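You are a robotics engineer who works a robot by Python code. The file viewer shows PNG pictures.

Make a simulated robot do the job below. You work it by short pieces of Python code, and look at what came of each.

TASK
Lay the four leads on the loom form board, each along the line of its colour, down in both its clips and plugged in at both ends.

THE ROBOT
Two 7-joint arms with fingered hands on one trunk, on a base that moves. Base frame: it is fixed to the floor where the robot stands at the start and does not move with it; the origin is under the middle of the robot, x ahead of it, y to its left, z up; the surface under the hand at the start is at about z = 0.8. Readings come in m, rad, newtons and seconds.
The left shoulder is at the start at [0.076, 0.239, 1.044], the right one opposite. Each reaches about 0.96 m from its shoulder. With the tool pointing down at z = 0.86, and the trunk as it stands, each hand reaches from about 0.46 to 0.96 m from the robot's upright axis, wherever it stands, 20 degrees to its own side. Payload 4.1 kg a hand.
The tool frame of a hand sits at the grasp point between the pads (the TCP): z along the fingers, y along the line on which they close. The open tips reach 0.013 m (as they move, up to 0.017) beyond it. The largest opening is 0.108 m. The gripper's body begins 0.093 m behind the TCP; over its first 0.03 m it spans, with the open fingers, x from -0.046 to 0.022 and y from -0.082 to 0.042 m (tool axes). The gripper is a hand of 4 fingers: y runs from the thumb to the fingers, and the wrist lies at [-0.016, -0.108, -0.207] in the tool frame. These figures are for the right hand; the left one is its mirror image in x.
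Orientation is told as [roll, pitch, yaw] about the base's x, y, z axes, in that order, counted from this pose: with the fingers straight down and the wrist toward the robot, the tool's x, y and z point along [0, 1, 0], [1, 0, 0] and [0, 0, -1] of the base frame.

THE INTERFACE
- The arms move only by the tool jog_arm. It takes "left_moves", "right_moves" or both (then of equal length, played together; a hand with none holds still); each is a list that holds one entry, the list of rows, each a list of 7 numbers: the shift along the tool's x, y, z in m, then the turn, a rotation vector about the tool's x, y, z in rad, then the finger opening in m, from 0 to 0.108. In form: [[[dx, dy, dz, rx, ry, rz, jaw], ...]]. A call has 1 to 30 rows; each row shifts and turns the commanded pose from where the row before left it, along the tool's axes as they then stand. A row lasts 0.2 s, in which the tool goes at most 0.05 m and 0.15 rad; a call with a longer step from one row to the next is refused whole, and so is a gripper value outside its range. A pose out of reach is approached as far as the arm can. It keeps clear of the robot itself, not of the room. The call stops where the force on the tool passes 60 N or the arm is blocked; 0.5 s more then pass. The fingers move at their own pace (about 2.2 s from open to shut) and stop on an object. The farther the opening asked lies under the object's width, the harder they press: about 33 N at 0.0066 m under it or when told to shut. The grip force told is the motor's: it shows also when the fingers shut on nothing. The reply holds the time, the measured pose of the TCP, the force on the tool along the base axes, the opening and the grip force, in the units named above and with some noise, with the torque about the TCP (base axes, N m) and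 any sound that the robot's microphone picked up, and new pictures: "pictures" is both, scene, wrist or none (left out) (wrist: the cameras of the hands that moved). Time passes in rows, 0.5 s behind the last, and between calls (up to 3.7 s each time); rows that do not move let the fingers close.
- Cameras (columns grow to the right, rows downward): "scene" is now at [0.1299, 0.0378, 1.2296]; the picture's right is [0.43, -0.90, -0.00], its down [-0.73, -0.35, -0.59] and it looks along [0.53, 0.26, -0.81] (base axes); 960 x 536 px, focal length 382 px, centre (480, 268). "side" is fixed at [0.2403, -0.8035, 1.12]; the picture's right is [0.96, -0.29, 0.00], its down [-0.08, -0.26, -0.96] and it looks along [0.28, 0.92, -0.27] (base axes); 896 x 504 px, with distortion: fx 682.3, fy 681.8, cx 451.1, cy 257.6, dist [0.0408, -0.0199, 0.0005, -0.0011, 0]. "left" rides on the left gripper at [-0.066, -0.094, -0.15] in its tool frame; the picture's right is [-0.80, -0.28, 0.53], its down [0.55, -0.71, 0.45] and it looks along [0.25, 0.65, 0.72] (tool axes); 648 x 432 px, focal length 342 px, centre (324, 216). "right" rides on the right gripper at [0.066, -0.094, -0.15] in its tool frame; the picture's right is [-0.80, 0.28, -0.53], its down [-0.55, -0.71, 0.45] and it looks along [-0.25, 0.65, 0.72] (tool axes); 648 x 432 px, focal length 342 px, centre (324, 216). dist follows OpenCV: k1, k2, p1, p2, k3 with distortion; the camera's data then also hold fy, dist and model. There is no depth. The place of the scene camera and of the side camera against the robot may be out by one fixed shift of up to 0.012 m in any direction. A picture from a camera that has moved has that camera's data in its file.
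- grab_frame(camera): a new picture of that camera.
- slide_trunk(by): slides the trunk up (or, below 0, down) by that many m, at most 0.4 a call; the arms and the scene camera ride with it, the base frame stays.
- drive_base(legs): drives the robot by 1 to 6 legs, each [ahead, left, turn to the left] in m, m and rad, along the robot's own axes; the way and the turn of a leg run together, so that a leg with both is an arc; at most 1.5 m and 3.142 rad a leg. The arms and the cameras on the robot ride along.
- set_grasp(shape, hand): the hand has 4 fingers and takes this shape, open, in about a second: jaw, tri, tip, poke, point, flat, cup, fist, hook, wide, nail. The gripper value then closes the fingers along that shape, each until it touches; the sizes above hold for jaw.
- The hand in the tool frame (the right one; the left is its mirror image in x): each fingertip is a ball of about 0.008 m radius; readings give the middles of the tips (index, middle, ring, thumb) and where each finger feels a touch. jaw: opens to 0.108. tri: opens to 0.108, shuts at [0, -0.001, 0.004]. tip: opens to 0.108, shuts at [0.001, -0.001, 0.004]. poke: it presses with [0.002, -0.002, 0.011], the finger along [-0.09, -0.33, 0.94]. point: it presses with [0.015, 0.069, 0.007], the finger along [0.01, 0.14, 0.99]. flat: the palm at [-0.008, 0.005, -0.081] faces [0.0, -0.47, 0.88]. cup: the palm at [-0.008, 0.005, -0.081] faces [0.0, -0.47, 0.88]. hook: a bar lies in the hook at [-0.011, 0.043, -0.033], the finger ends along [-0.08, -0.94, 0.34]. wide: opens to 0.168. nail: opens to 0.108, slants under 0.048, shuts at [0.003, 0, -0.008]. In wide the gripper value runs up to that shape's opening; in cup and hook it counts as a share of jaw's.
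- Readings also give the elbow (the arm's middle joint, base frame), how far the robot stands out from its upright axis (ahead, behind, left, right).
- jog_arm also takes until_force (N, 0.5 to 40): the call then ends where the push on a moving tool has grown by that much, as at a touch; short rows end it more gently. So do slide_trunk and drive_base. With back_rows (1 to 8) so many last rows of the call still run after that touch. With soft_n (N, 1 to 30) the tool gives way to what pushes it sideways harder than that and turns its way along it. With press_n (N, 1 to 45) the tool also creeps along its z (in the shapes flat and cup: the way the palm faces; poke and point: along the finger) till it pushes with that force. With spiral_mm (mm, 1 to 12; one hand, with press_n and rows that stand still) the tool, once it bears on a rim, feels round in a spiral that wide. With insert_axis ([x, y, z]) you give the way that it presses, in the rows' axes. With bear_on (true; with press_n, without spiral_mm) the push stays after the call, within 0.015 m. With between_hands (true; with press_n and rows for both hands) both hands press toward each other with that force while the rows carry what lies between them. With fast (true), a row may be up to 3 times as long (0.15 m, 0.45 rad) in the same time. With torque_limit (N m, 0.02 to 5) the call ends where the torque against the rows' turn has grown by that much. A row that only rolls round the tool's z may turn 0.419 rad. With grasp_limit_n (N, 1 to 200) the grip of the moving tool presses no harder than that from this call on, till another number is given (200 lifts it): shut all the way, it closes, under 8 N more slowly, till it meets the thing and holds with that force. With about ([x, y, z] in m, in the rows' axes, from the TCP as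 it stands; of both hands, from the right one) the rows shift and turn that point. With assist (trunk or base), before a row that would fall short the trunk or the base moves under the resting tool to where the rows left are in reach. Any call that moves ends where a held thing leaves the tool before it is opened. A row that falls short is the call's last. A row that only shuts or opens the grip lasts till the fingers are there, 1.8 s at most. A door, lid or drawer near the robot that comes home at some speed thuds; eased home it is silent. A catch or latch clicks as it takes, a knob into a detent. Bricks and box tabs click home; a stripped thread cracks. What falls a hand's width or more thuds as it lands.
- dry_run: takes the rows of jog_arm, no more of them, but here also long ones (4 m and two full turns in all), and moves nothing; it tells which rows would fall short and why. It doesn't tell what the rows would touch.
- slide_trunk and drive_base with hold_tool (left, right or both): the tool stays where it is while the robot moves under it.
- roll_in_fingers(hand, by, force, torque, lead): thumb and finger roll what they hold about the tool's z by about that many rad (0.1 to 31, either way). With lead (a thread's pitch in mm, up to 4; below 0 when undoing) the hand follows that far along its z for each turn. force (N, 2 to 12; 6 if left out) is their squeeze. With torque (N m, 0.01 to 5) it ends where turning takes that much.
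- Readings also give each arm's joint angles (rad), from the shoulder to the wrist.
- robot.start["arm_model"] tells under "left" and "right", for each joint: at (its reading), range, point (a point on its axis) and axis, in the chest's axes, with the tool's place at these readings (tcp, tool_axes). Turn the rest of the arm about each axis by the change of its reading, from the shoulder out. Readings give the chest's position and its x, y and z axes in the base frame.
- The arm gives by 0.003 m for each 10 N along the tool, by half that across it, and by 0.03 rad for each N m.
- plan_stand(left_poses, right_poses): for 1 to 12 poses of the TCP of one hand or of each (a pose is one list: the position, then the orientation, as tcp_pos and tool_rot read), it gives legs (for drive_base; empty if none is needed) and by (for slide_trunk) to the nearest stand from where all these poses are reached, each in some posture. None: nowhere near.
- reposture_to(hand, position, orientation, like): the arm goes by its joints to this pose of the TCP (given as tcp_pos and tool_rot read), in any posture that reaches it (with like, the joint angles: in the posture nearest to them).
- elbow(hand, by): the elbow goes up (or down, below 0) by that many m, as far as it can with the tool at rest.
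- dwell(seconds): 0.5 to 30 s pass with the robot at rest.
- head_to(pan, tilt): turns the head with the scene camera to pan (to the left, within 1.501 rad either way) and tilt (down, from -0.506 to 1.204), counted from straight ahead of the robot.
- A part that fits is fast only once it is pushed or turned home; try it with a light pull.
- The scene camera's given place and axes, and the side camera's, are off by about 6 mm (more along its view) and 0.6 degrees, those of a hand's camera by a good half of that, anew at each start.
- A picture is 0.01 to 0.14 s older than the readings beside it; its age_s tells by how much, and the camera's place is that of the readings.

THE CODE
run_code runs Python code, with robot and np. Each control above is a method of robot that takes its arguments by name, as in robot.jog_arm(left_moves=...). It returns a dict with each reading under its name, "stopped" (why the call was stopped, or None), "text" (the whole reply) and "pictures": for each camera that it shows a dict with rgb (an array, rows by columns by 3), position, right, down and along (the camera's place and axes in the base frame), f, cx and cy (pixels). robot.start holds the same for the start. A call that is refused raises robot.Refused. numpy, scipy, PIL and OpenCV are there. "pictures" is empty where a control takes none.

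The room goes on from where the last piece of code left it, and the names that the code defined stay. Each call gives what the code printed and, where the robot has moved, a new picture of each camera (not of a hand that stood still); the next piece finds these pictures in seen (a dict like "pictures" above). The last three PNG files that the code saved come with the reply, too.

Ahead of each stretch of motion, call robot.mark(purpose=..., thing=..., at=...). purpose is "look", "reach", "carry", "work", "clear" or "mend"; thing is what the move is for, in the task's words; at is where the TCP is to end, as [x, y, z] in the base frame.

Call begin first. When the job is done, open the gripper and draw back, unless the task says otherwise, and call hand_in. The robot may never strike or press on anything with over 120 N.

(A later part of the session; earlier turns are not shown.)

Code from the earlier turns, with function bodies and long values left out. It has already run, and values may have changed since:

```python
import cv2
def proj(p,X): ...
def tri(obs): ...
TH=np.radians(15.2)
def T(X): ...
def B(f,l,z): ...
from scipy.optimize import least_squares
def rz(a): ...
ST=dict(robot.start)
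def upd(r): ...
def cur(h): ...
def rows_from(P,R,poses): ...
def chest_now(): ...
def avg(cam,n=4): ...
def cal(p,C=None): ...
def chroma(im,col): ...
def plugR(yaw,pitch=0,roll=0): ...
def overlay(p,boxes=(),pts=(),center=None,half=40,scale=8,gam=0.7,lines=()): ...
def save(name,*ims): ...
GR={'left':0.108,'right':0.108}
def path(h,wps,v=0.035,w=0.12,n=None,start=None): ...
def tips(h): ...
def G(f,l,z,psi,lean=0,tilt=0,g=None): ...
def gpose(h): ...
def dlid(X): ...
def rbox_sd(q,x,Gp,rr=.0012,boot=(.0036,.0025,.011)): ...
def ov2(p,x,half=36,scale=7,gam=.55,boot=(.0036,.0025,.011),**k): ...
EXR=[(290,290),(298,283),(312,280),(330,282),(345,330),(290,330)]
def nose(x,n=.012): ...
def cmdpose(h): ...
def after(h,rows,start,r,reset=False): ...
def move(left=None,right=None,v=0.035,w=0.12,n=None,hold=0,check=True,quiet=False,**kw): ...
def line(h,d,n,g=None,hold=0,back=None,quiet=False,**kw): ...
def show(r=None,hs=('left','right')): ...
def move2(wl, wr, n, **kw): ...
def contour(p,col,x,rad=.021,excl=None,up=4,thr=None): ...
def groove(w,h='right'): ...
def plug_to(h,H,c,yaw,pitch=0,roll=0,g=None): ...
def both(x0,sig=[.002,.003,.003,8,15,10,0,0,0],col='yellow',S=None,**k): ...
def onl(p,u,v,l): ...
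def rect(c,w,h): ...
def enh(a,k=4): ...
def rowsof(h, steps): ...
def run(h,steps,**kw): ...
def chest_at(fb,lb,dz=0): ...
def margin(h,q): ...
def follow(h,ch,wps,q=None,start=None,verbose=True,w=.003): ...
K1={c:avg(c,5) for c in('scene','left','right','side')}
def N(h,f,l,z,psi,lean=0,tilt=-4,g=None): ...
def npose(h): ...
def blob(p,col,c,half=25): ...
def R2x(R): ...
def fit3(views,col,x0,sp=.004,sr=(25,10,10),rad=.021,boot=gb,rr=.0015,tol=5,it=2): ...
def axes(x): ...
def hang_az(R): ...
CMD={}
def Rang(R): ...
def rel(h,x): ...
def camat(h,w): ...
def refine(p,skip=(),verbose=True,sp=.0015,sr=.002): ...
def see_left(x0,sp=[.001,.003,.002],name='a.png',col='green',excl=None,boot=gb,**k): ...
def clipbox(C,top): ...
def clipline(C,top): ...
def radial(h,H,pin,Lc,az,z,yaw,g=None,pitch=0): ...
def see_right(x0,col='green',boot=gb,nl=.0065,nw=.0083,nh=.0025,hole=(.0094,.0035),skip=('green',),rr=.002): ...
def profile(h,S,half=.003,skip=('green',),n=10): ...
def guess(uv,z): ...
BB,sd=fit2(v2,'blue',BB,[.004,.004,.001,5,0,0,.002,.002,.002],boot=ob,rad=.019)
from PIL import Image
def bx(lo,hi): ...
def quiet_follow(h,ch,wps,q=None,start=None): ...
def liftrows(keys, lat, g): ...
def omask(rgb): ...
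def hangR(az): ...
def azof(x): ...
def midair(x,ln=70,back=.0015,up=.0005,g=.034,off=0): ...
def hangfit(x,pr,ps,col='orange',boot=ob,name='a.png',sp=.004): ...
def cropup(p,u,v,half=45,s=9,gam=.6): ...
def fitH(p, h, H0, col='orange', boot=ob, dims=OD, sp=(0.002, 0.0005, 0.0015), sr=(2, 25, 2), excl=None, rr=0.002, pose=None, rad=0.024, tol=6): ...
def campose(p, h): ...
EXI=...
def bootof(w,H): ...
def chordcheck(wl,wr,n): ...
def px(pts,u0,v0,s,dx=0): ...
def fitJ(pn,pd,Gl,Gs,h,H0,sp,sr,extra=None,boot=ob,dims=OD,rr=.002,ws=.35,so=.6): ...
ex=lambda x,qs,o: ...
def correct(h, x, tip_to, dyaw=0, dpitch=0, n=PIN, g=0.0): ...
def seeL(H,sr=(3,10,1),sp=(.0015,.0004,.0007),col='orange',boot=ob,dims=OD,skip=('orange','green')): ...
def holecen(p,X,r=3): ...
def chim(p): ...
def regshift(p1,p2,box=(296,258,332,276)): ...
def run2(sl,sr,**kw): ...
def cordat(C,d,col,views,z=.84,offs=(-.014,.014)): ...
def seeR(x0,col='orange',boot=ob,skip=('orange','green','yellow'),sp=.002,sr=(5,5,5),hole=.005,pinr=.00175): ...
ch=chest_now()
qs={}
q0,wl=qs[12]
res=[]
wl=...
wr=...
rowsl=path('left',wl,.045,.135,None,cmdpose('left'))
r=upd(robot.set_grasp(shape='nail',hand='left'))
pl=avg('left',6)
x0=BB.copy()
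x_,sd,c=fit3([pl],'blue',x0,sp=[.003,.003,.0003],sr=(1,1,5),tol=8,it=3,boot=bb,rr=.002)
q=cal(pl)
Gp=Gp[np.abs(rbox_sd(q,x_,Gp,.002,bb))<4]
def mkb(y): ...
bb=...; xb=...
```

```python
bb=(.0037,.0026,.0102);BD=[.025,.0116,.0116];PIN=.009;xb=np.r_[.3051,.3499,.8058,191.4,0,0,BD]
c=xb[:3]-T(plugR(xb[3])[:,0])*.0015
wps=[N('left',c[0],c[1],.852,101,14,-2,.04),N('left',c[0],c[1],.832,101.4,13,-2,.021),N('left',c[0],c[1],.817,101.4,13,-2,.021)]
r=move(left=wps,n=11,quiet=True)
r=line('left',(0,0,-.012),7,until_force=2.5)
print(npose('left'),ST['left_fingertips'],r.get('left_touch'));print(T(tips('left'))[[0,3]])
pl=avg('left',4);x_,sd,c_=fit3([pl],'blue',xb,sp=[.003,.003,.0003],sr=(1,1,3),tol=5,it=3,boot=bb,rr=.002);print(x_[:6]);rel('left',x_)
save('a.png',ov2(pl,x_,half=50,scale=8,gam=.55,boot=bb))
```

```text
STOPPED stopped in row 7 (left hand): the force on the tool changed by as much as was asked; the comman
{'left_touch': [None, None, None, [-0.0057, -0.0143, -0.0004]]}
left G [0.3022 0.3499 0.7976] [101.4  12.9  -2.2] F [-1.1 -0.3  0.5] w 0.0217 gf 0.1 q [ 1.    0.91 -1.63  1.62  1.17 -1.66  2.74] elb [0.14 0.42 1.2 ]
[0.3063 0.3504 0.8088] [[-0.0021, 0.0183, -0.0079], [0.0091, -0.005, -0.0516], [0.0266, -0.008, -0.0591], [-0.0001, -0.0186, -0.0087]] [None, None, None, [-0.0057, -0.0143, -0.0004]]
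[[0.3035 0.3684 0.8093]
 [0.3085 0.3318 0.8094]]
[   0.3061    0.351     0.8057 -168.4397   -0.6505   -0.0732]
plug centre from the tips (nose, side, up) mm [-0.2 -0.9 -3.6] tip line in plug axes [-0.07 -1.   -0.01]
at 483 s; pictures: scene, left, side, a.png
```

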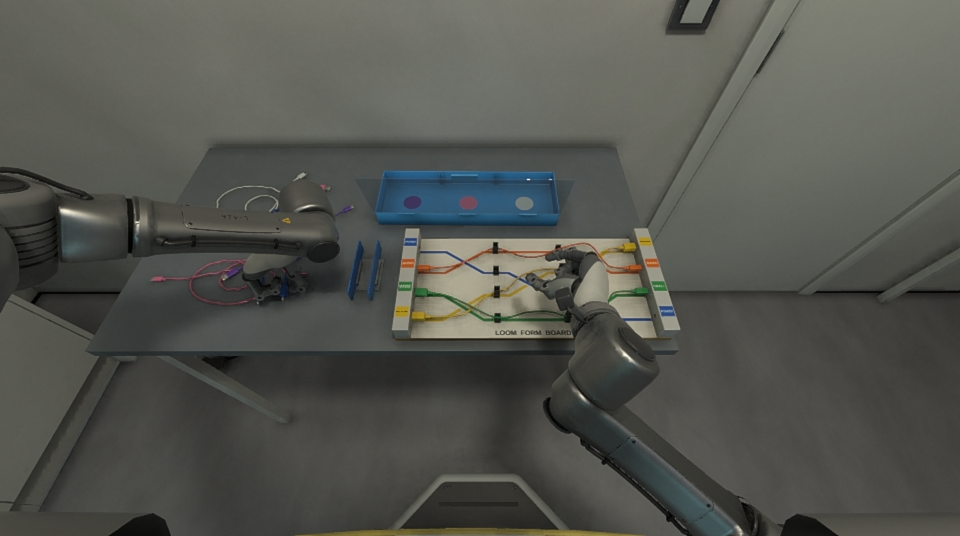

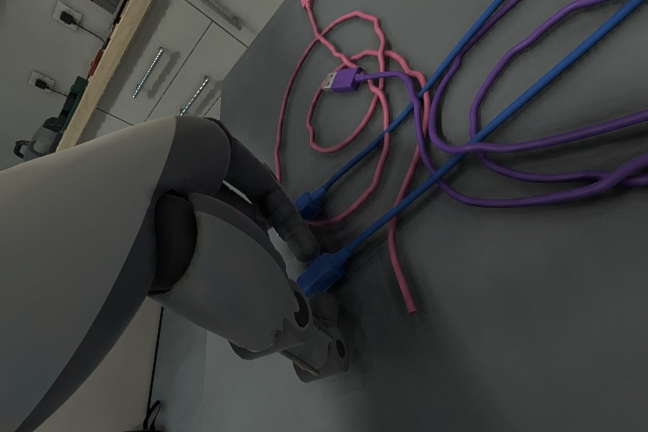

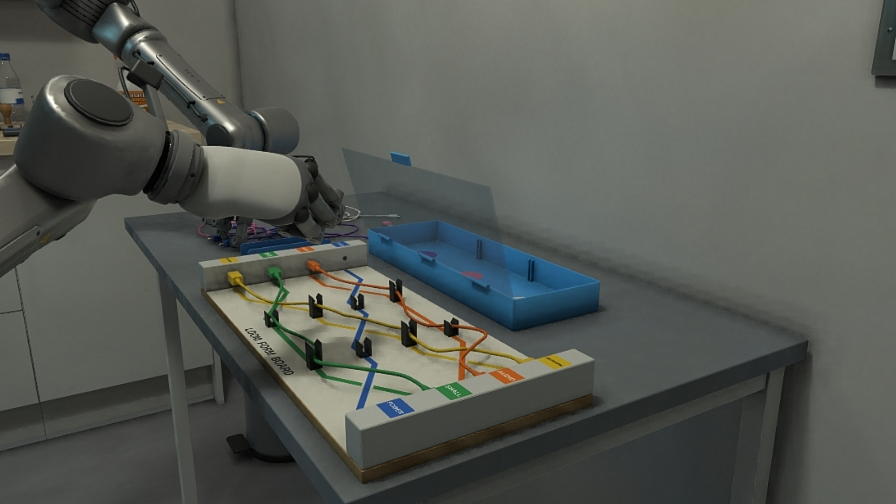

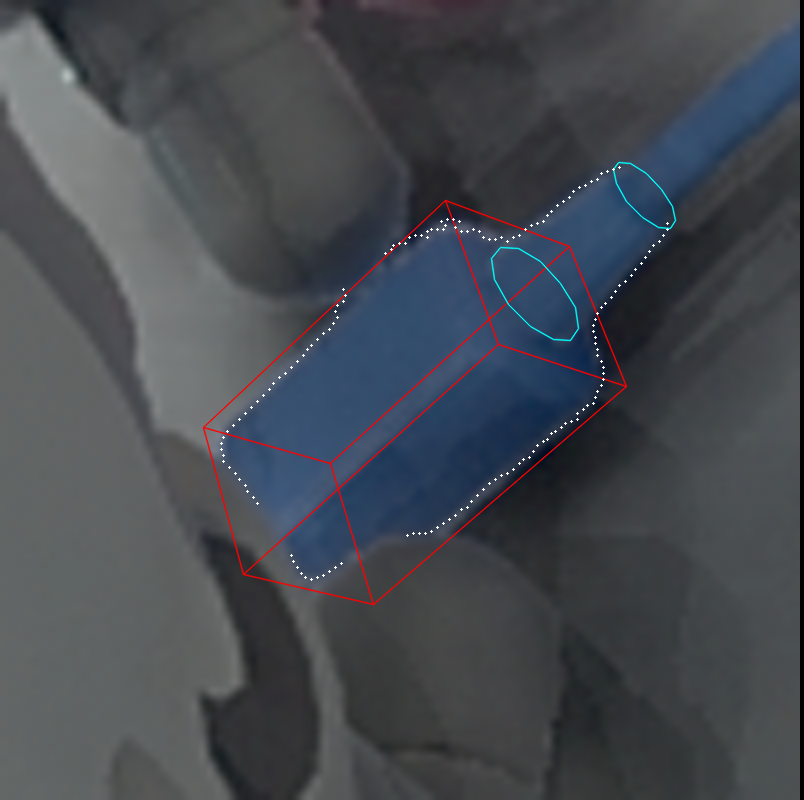

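```python
P,R=cur('left');ax=[float(x) for x in R.T@B(0,0,-1)]
rows=[[0,0,0,0,0,0,.021]]*2+[[0,0,0,0,0,0,0.]]*3
r=upd(robot.jog_arm(left_moves=[rows],press_n=4,insert_axis=ax,grasp_limit_n=7));GR['left']=0.;CMD['left']=None;show(r,('left',))
print(npose('left'),ST['left_fingertips']);print(T(tips('left'))[[0,3]])
PT=avg('left',8);poT=campose(PT,'left');xT=np.r_[x_[:2],.8058,x_[3],0,0,BD];HT0=(poT[1].T@(B(*xT[:3])-poT[0]),poT[1].T@plugR(*xT[3:6]))
xT,HT=fitH(PT,'left',HT0,col='blue',boot=bb,dims=BD,sp=(.002,.002,.0004),sr=(1,.5,5),excl=EXI,pose=poT);print(xT[:6],HT);rel('left',xT)
save('a.png',ov2(PT,xT,half=45,scale=9,gam=.5,boot=bb));HL=HT
```

```text
{'left_touch': [[-0.0042, 0.008, -0.0052], None, None, [-0.0031, -0.005, -0.0073]]}
left G [0.303  0.3496 0.7973] [101.3  12.9  -2.1] F [-0.4  0.1  2.8] w 0.01 gf 7.4 q [ 0.99  0.9  -1.63  1.61  1.17 -1.66  2.74] elb [0.13 0.42 1.2 ]
[0.3071 0.35   0.8085] [[-0.0034, 0.012, -0.0087], [0.0089, -0.004, -0.057], [0.0264, -0.0083, -0.0654], [-0.0022, -0.0126, -0.0089]]
[[0.307  0.3622 0.8093]
 [0.3103 0.3378 0.809 ]]
shift mm [ 1.3 -1.   0.2] turn deg [-0.   0.  -0.5] sd [0.3 0.4 0.4 1.  0.5 0.9] cost 0.051
[   0.3046    0.3517    0.806  -168.981    -0.0263   -0.0339] (array([-0.0026,  0.0023, -0.0056]), array([[ 0.9742, -0.0044,  0.2255],
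       [-0.0119, -0.9994,  0.0319],
       [ 0.2252, -0.0337, -0.9737]]))
plug centre from the tips (nose, side, up) mm [ 3.6 -2.5 -3.2] tip line in plug axes [-0.06 -1.    0.01]
at 484 s; pictures: scene, left, side, a.png
```

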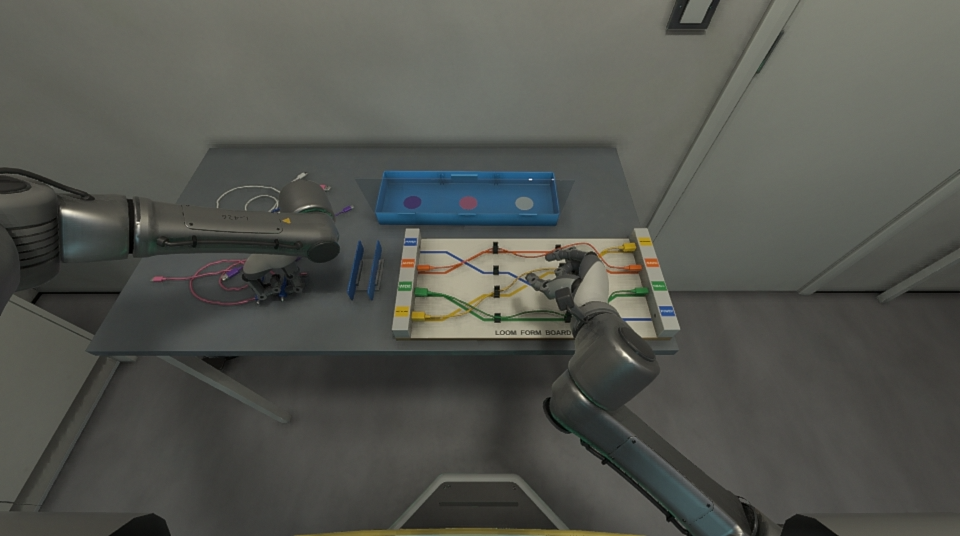

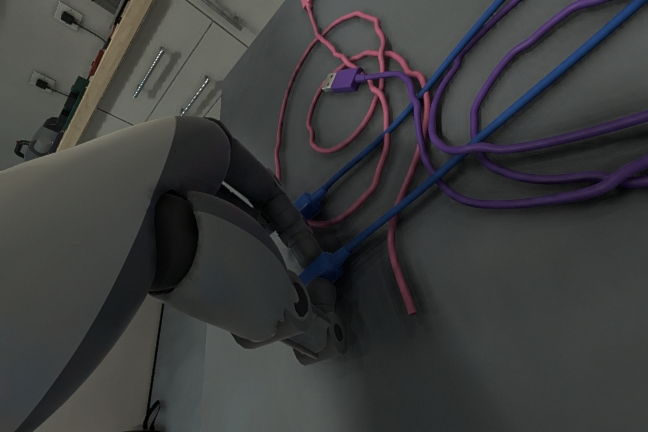

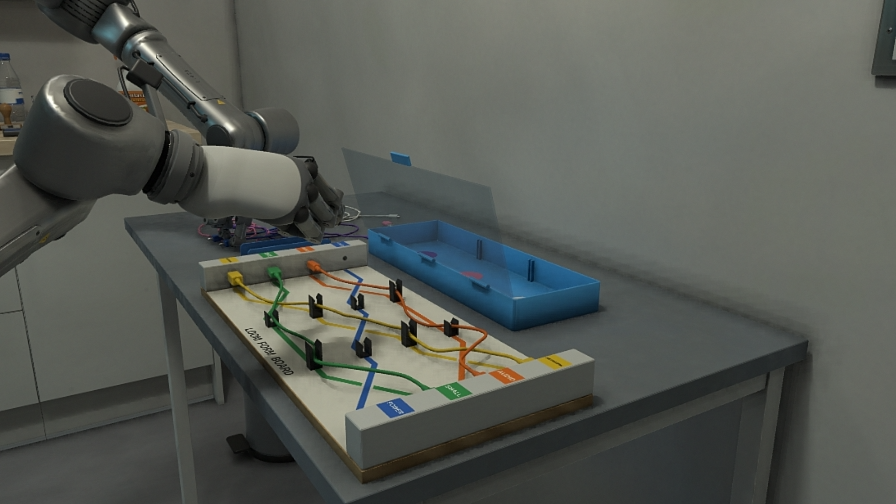

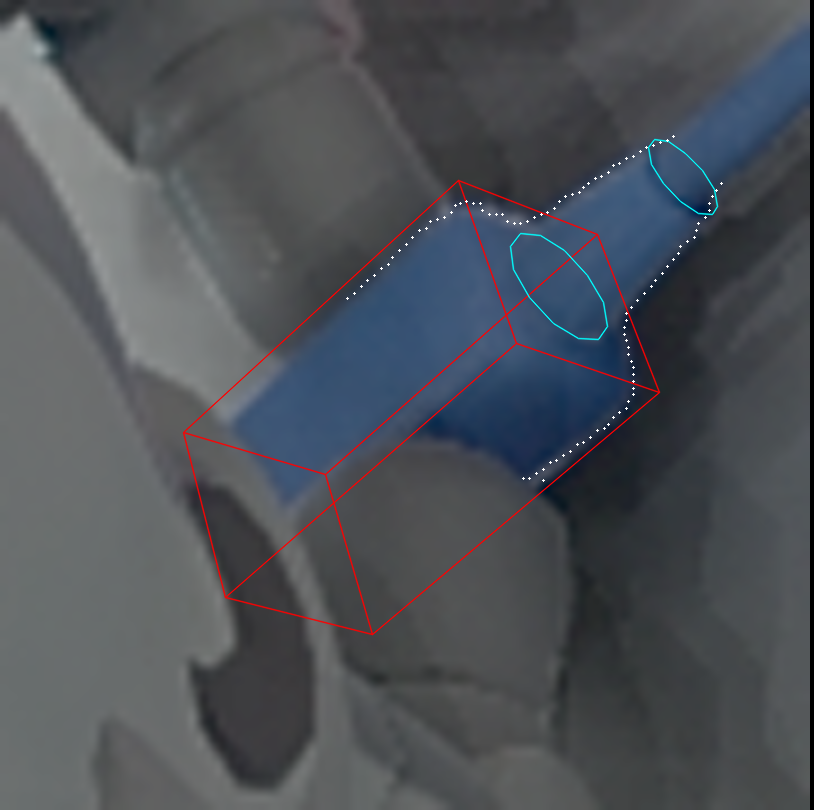

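```python
p0=npose('left');a0=gpose('left')[1];ch=chest_now()
for end in[(-41,42,7),(-33,38,10)]:
    keys=[(0,*p0,*a0),(2,p0[0],p0[1],p0[2]+.012,*a0),(5,.312,.356,.905,94,13,-1),(9,.322,.37,1.085,68,11,0),(13,.33,.383,1.265,36,12,7),(17,.335,.385,1.40,4,15,15),(30,.335,.385,1.42,*end)]
    wps=liftrows(keys,(14,30,.055,-.345),0.);rows=rows_from(*cur('left'),wps);a=np.array(rows)
    em,mg,q,el=quiet_follow('left',ch,wps);d=robot.dry_run(left_moves=[rows])
    print(end,round(em,4),round(mg,2),np.round(q,2),np.round(el,2),hang_az(wps[-1][1]),np.linalg.norm(a[:,:3],axis=1).max(),np.linalg.norm(a[:,3:6],axis=1).max(),d['text'][:60])
```

```text
(-41, 42, 7) 0.0 0.17 [ 1.94  1.06 -1.37  2.21  1.   -1.38  0.74] [0.13 0.38 1.52] (np.float64(222.6713703552907), np.float64(61.238404922094205)) 0.04858512715031621 0.15989642826162723 every row is in reach
left fingertips at the last pose, as n
(-33, 38, 10) 0.0 0.17 [ 1.95  1.03 -1.37  2.19  0.99 -1.47  0.89] [0.14 0.37 1.52] (np.float64(228.40679261542758), np.float64(65.39553056037329)) 0.04858512715031621 0.1630689023132885 every row is in reach
left fingertips at the last pose, as n
at 484 s; pictures: scene, side
```

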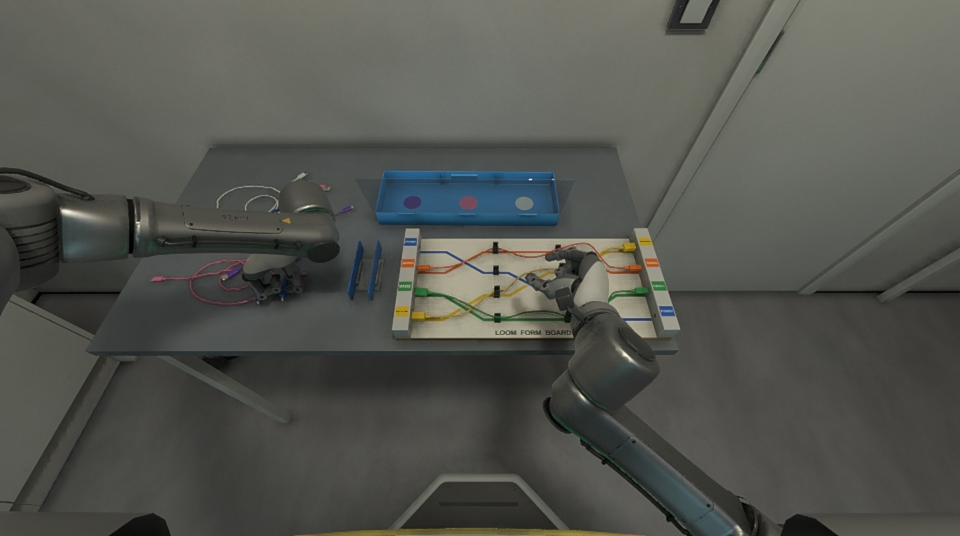

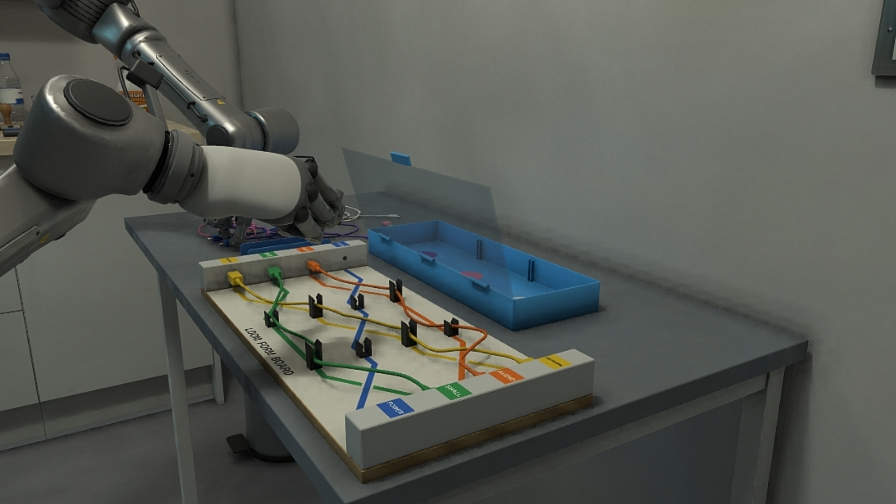

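```python
keys=[(0,*p0,*a0),(2,p0[0],p0[1],p0[2]+.012,*a0),(5,.312,.356,.905,91,13,-1),(9,.322,.37,1.085,64,11,0),(13,.33,.383,1.265,36,12,7),(17,.335,.385,1.40,9,15,14),(30,.335,.385,1.42,-39,41,8)]
wps=liftrows(keys,(14,30,.055,-.345),0.);st=cur('left');rows=rows_from(*st,wps);a=np.array(rows);print(np.linalg.norm(a[:,:3],axis=1).max(),np.linalg.norm(a[:,3:6],axis=1).max())
d=robot.dry_run(left_moves=[rows]);assert 'fall short' not in d['text']
robot.mark(purpose='carry',thing='blue lead',at=list(map(float,wps[-1][0])))
r=upd(robot.jog_arm(left_moves=[rows],grasp_limit_n=10));after('left',rows,st,r);show(r,('left',));print(ST['left_fingertips'],r.get('left_touch'))
```

```text
0.04858551152046516 0.13169713799535662
{'left_touch': [[-0.003, 0.0062, -0.0078], None, None, [-0.0012, -0.0056, -0.0093]]}
left G [0.3967 0.0483 1.4098] [-38.8  40.9   8. ] F [-0.4 -0.3 -0.3] w 0.0092 gf 4.5 q [ 1.93  1.06 -1.35  2.22  0.99 -1.43  0.78] elb [0.14 0.38 1.52]
[[-0.0034, 0.012, -0.0087], [0.0085, -0.0037, -0.0598], [0.0271, -0.0061, -0.0687], [-0.0022, -0.0126, -0.0089]] [[-0.003, 0.0062, -0.0078], None, None, [-0.0012, -0.0056, -0.0093]]
at 492 s; pictures: scene, left, side
```

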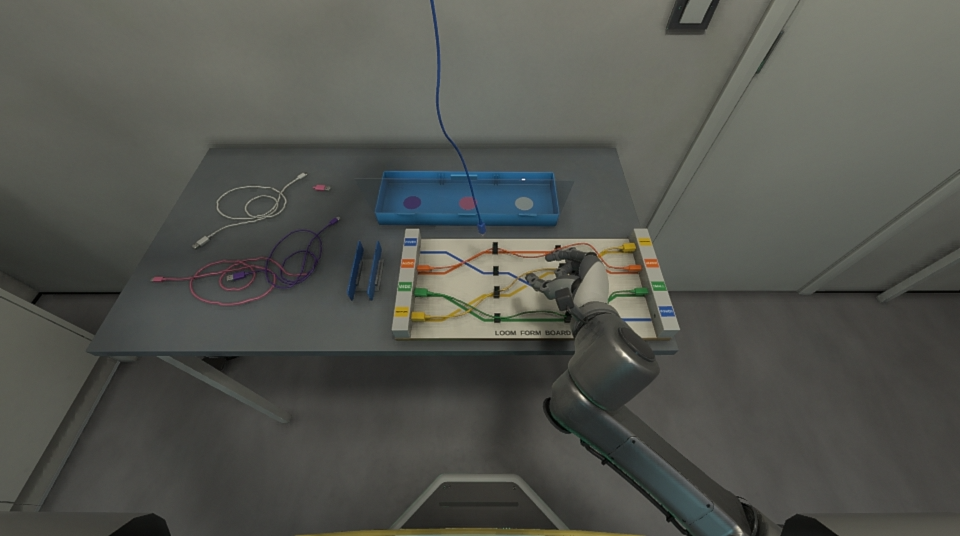

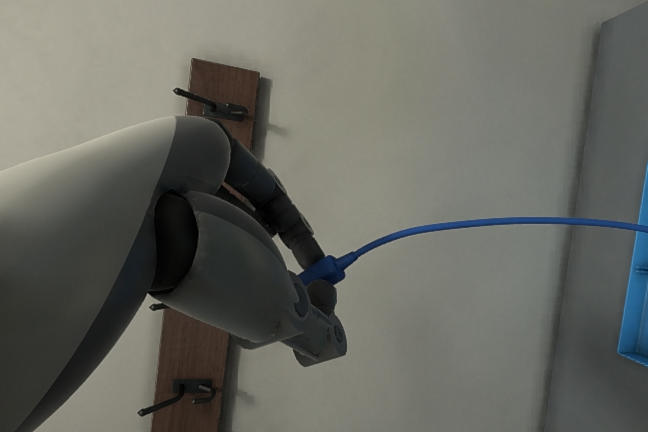

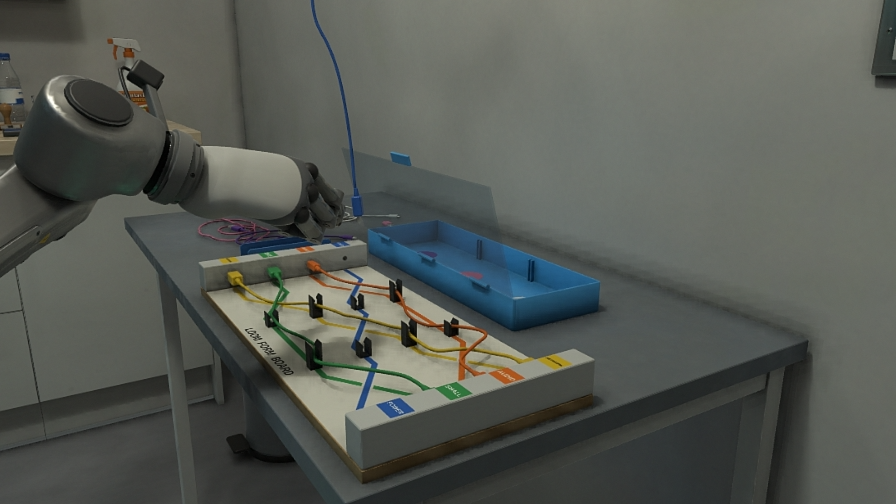

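```python
def topdown(p,f0=.22,f1=.68,l0=.15,l1=.65,res=.0005,z=.804,gam=.6):
    ff=np.arange(f1,f0,-res);ll=np.arange(l1,l0,-res);F_,L_=np.meshgrid(ff,ll,indexing='ij')
    X=np.stack([F_.ravel(),L_.ravel(),np.full(F_.size,z)],1)@rz(TH).T;uv=proj(cal(p),X).astype(np.float32)
    a=cv2.remap(p['rgb'],uv[:,0].reshape(F_.shape),uv[:,1].reshape(F_.shape),cv2.INTER_CUBIC);a=(255*(a/255.)**gam).astype(np.uint8)
    for f in np.arange(.25,f1,.05): cv2.line(a,(0,int((f1-f)/res)),(12,int((f1-f)/res)),(255,255,0),1);cv2.putText(a,'%.2f'%f,(14,int((f1-f)/res)+4),0,.4,(255,255,0))
    for l in np.arange(.2,l1,.05): cv2.line(a,(int((l1-l)/res),0),(int((l1-l)/res),12),(255,255,0),1);cv2.putText(a,'%.2f'%l,(int((l1-l)/res)-14,24),0,.4,(255,255,0))
    return a
print(B(1,0,0),np.array([1,0,0])@rz(TH).T)
PS2=avg('scene',10)
save('a.png',topdown(K1['scene'],res=.00052),topdown(PS2,res=.00052))
```

```text
[0.965  0.2622 0.    ] [0.965  0.2622 0.    ]
at 501 s; pictures: a.png
```

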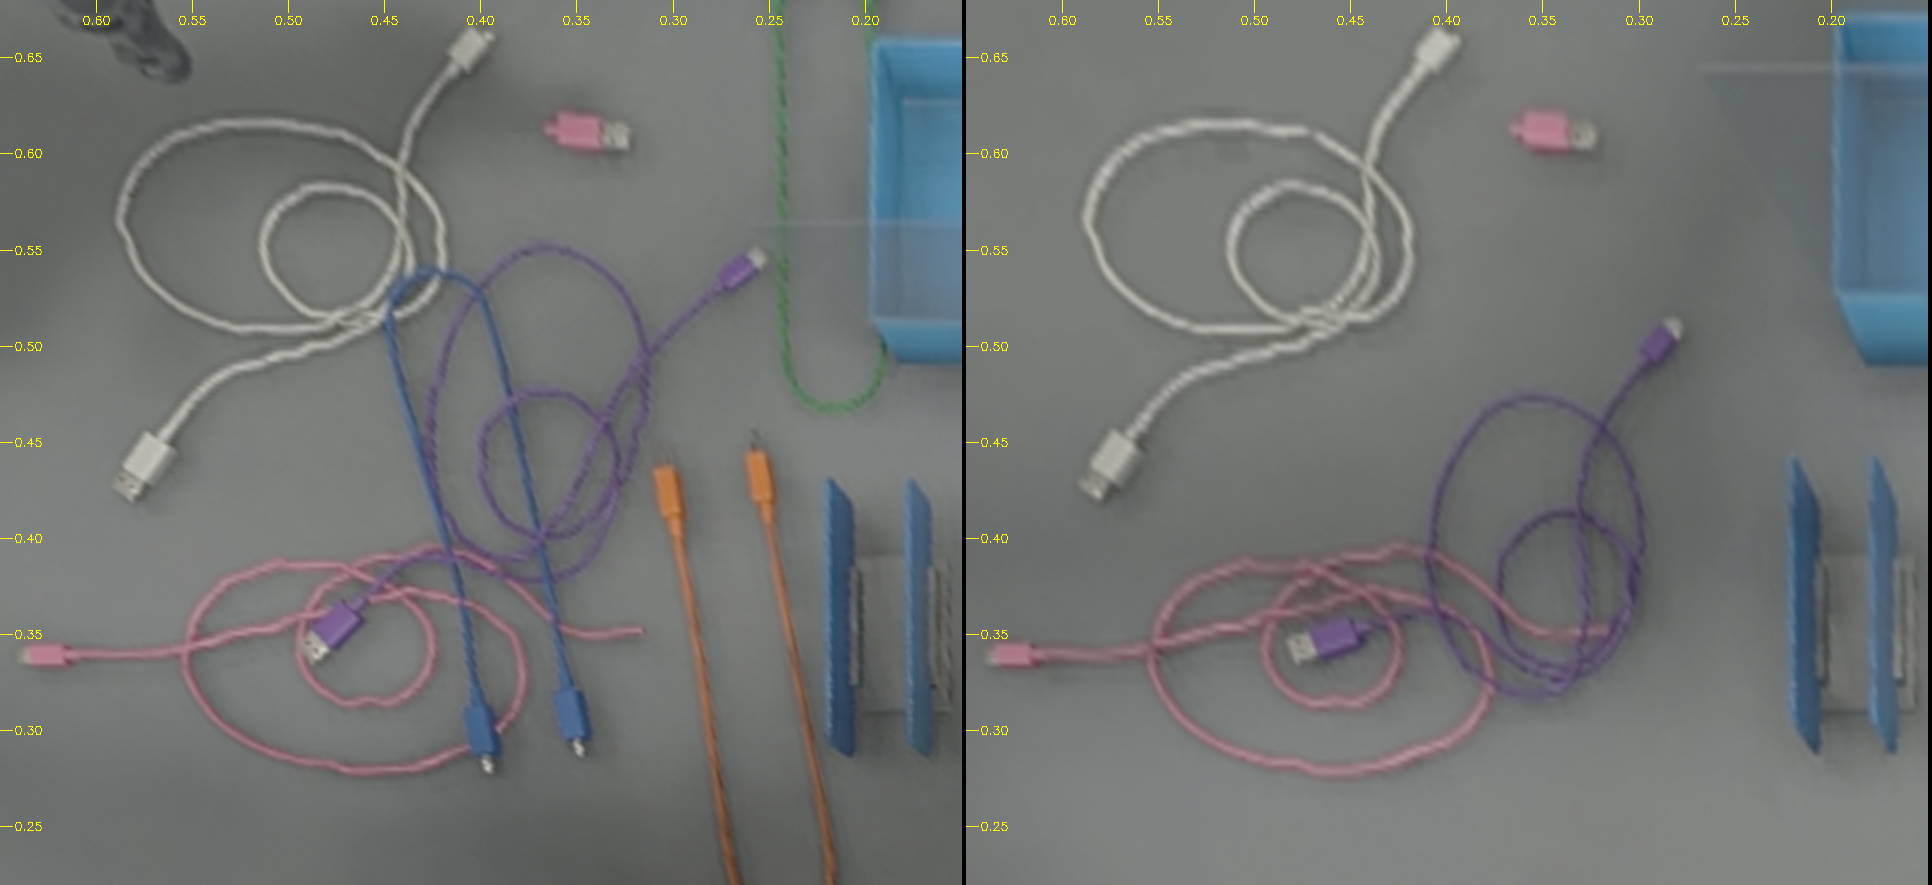

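```python
pr=avg('right',4);ps=avg('scene',4);pd=avg('side',4);pn=avg('left',6)
Image.fromarray(np.hstack([pr['rgb'],cv2.resize(ps['rgb'][130:346,330:600],None,fx=2,fy=2,interpolation=cv2.INTER_CUBIC),cv2.resize(pd['rgb'][100:316,230:450],None,fx=2,fy=2,interpolation=cv2.INTER_CUBIC)])).save('a.png')
xn,Hn=fitH(pn,'left',HL,col='blue',boot=bb,dims=BD,excl=EXI,pose=campose(pn,'left'));print(Hn,np.degrees(np.arcsin(Hn[1][2,0])));rel('left',xn)
save('b.png',ov2(pn,xn,half=45,scale=9,gam=.6,boot=bb));print(hang_az(cur('left')[1]))
```

```text
shift mm [ 1.8  0.5 -2.8] turn deg [ 0.1  4.8 -0.2] sd [0.5 0.5 0.6 2.  2.6 1.9] cost 0.164
(array([-0.0015,  0.0017, -0.0025]), array([[ 0.9522,  0.    ,  0.3054],
       [-0.0105, -0.9994,  0.0327],
       [ 0.3053, -0.0344, -0.9516]])) 17.773758565820412
plug centre from the tips (nose, side, up) mm [ 2.9 -2.6 -5. ] tip line in plug axes [-0.05 -1.    0.01]
(np.float64(224.16872876625214), np.float64(62.42755390686534))
at 506 s; pictures: a.png, b.png
```

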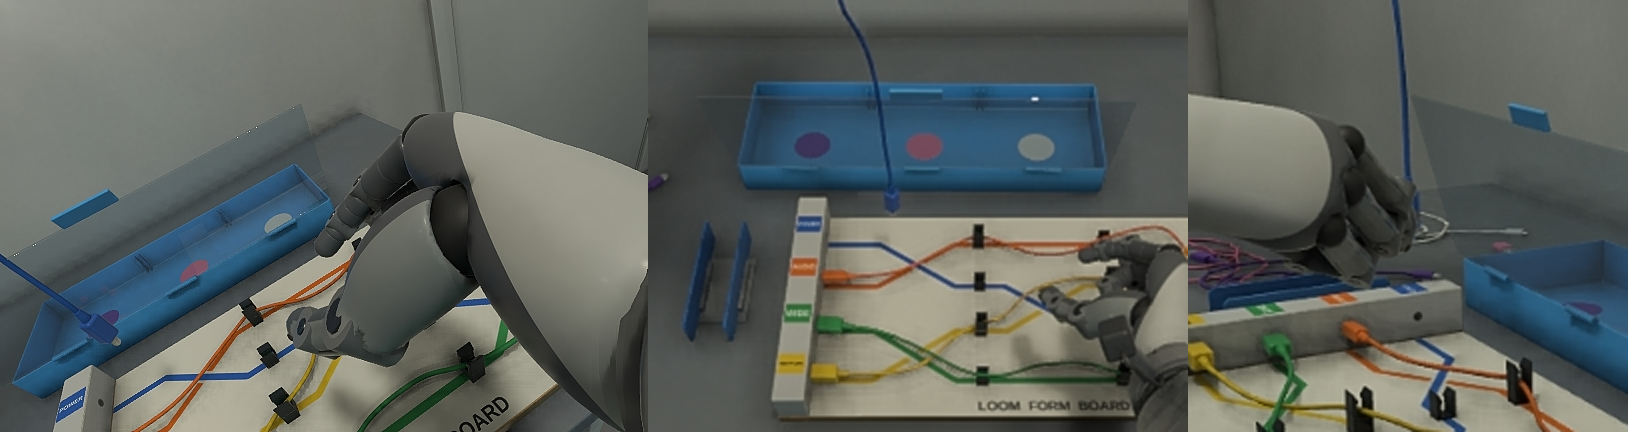

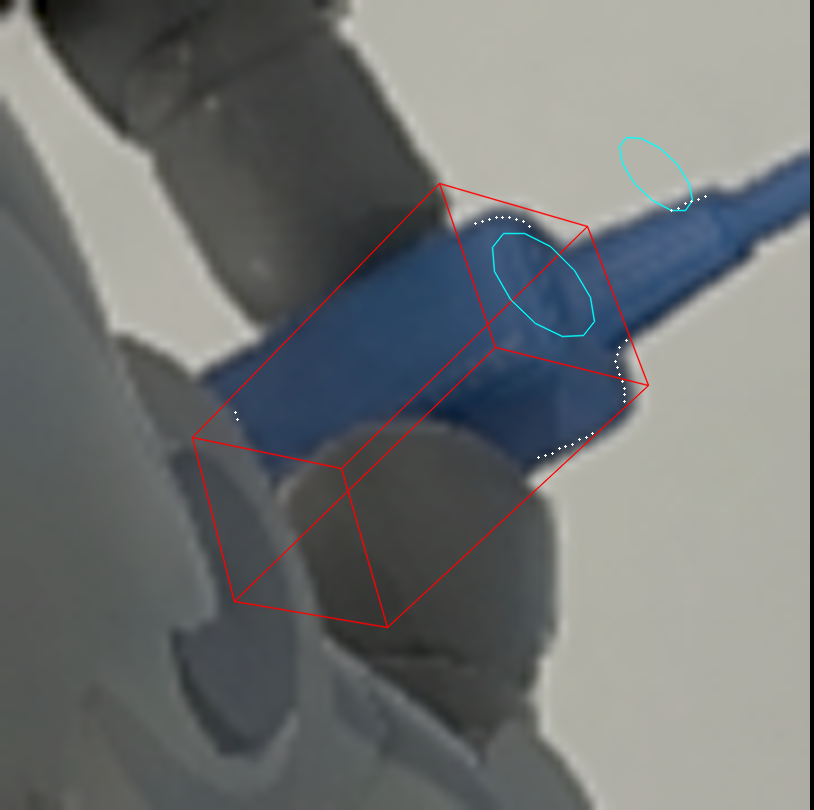

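```python
_chroma=chroma if '_chroma' not in globals() else _chroma
def chroma(im,col):
    if col=='navy':
        a=im.astype(float);s=a.mean(2)+25;return (a[...,2]-a[...,1])/s-.17
    return _chroma(im,col)
X,e=tri([(cal(ps),452,230),(cal(pr),100,328)]);print(T(X),e);pr['excl']=EXR;best=[]
for az in(200,225,250):
    x0=np.r_[T(X),R2x(hangR(az)),BD]
    x_,sd,c=fit3([pr,ps],'navy',x0,sp=.005,sr=(25,10,10),tol=5,it=3,boot=bb,rr=.002);print(az,x_[:3],axes(x_),azof(x_),c);best.append((c,x_))
XH=min(best,key=lambda t:t[0])[1]
save('b.png',ov2(pr,XH,half=35,scale=11,boot=bb),ov2(ps,XH,half=20,scale=19,boot=bb))
XHa=XH.copy();XHa[3:6]=R2x(hangR(225))
w1=midair(XHa,ln=68,off=.075,g=.04);w2=midair(XHa,ln=68,off=.032,g=.04)
robot.mark(purpose='reach',thing='blue lead',at=list(map(float,midair(XHa)[0])))
r=move(right=[w1,w2],v=.03,w=.1)
pr=avg('right',3);ps=avg('scene',3);pd=avg('side',3);XH2=hangfit(XH,pr,ps,col='navy',boot=bb)
```

```text
[ 0.3659 -0.0004  0.9322] [7.078581717874597e-05, 7.078581717855769e-05]
200 [0.3671 0.0011 0.9325] ('nose', array([-0.03, -0.01, -1.  ]), 'up', array([-0.94,  0.33,  0.03])) 160.61381019040067 0.12469370811918244
225 [0.3671 0.0011 0.9325] ('nose', array([-0.03, -0.01, -1.  ]), 'up', array([-0.43, -0.9 ,  0.02])) 244.22490146529697 0.11287208773240262
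250 [0.3672 0.0012 0.9325] ('nose', array([-0.04, -0.01, -1.  ]), 'up', array([-0.41, -0.91,  0.02])) 246.02574785851158 0.11803998293040345
{'left_touch': [[-0.0024, 0.0055, -0.0077], None, None, [-0.0012, -0.006, -0.0077]]}
right G [ 0.3435 -0.0241  0.9345] [-45.2  68.   -0.1] F [ 0.5  0.1 -0.5] w 0.039 gf 0.0 q [ 0.03  0.06 -0.81  1.73 -1.02 -0.89  2.46] elb [-0.13 -0.29  0.93]
[0.3738 0.0017 0.9288] ('nose', array([-0.05,  0.01, -1.  ]), 'up', array([-0.57, -0.82,  0.02])) 235.0 [0.0015 0.0003 0.001  4.124  1.6952 1.9347] 0.062
at 510 s; pictures: scene, right, side, b.png, a.png
```

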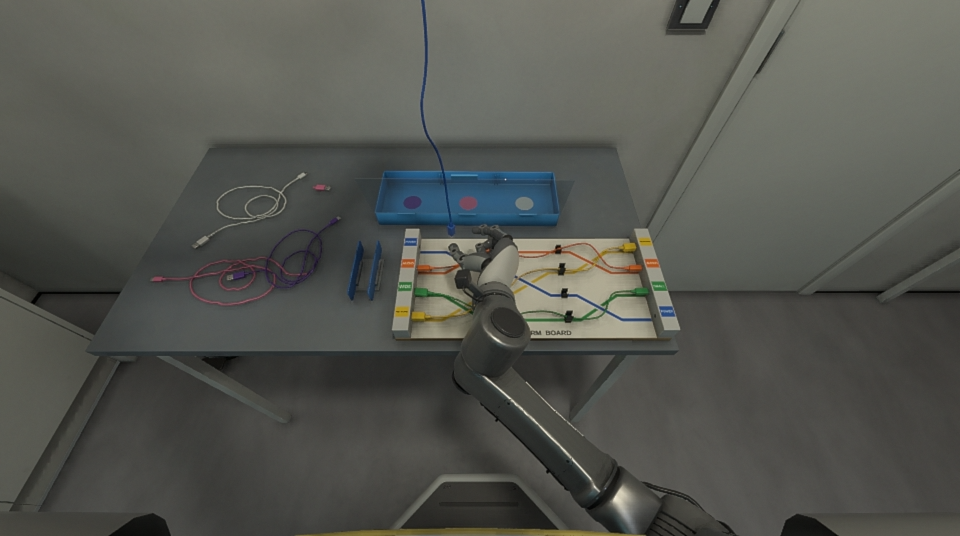

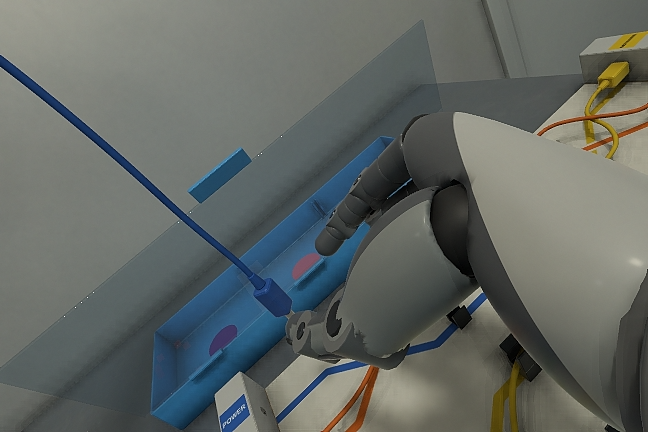

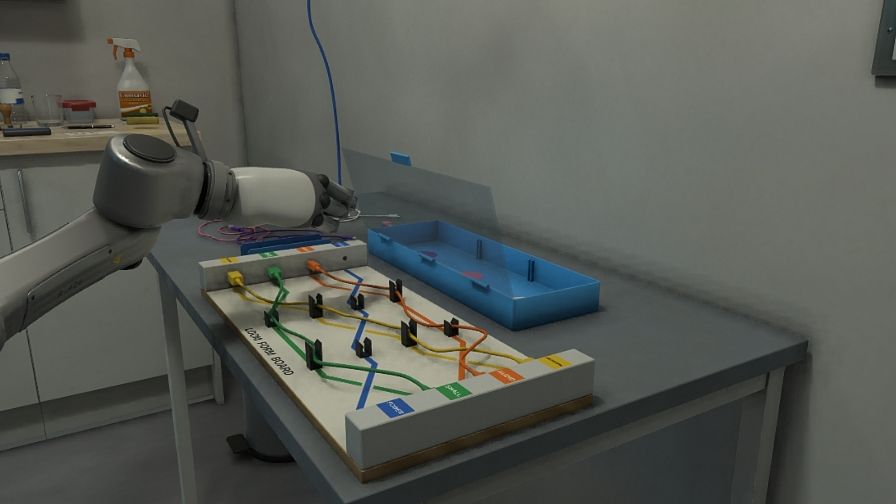

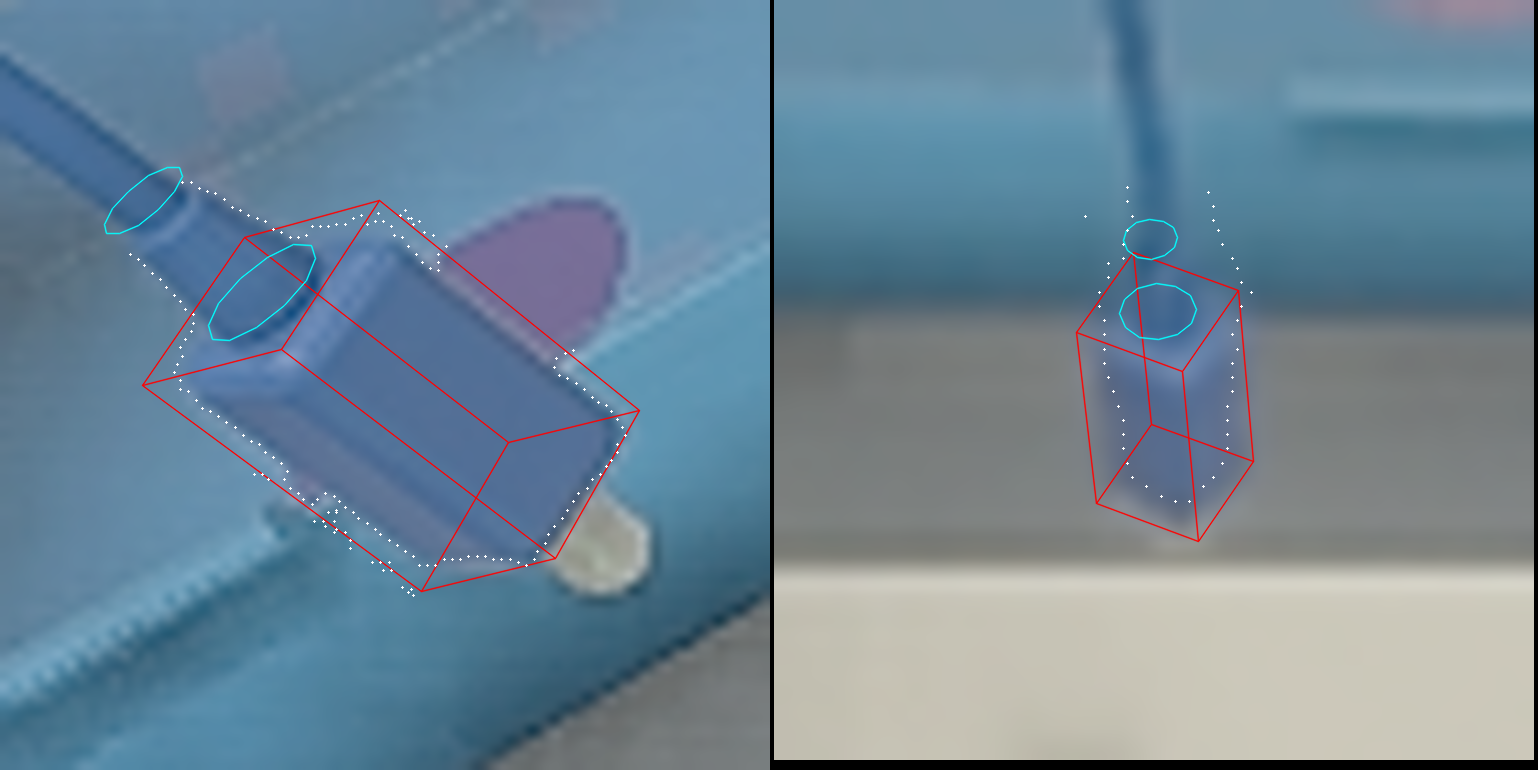

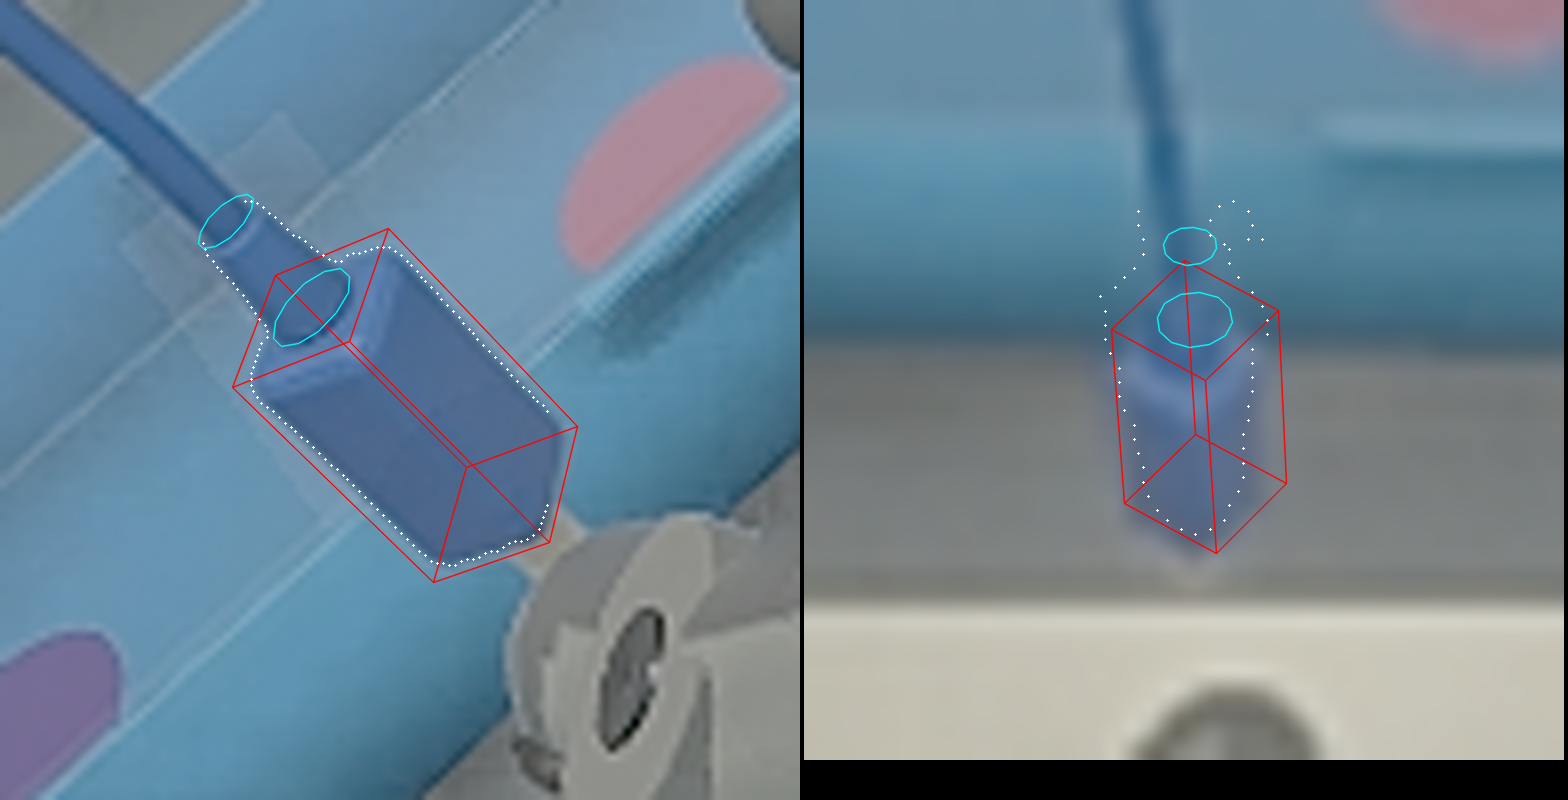

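```python
def depthfix(x,pr,pd,col='blue',vs=(165,183)):
    q=cal(pr);cc=B(*x[:3]);dr=cc-q['position'];dr/=np.linalg.norm(dr);Rp=plugR(*x[3:6]);qd=cal(pd);u0=int(proj(qd,cc)[0]);ch_=chroma(pd['rgb'],col).astype(float);us=[]
    for v in range(*vs,2):
        row=ch_[v,u0-10:u0+10];row=row-np.median(row);w_=np.maximum(0,row-row.max()*.4);us.append((v,(w_*np.arange(u0-10,u0+10)).sum()/w_.sum()))
    us=np.array(us);print(np.round(us[:,1],2));k=np.polyfit(us[:,0],us[:,1],1)
    def e(t): uv=proj(qd,cc+dr*t-Rp[:,0]*.028);return uv[0]-np.polyval(k,uv[1])
    t=-e(0)/(e(.001)-e(0))*.001;y=x.copy();y[:3]=T(cc+dr*t);print('t',round(t,4),y[:3],proj(qd,cc+dr*t-Rp[:,0]*.028));return y
XH3=depthfix(XH2,pr,pd)
save('a.png',ov2(ps,XH3,half=20,scale=19,boot=bb),ov2(pd,XH3,half=30,scale=13,boot=bb))
```

```text
[338.71 338.72 338.81 338.83 338.85 338.88 339.   339.14 339.2 ]
t -0.0081 [0.3671 0.0006 0.9332] [339.1118 180.8778]
at 510 s; pictures: a.png
```

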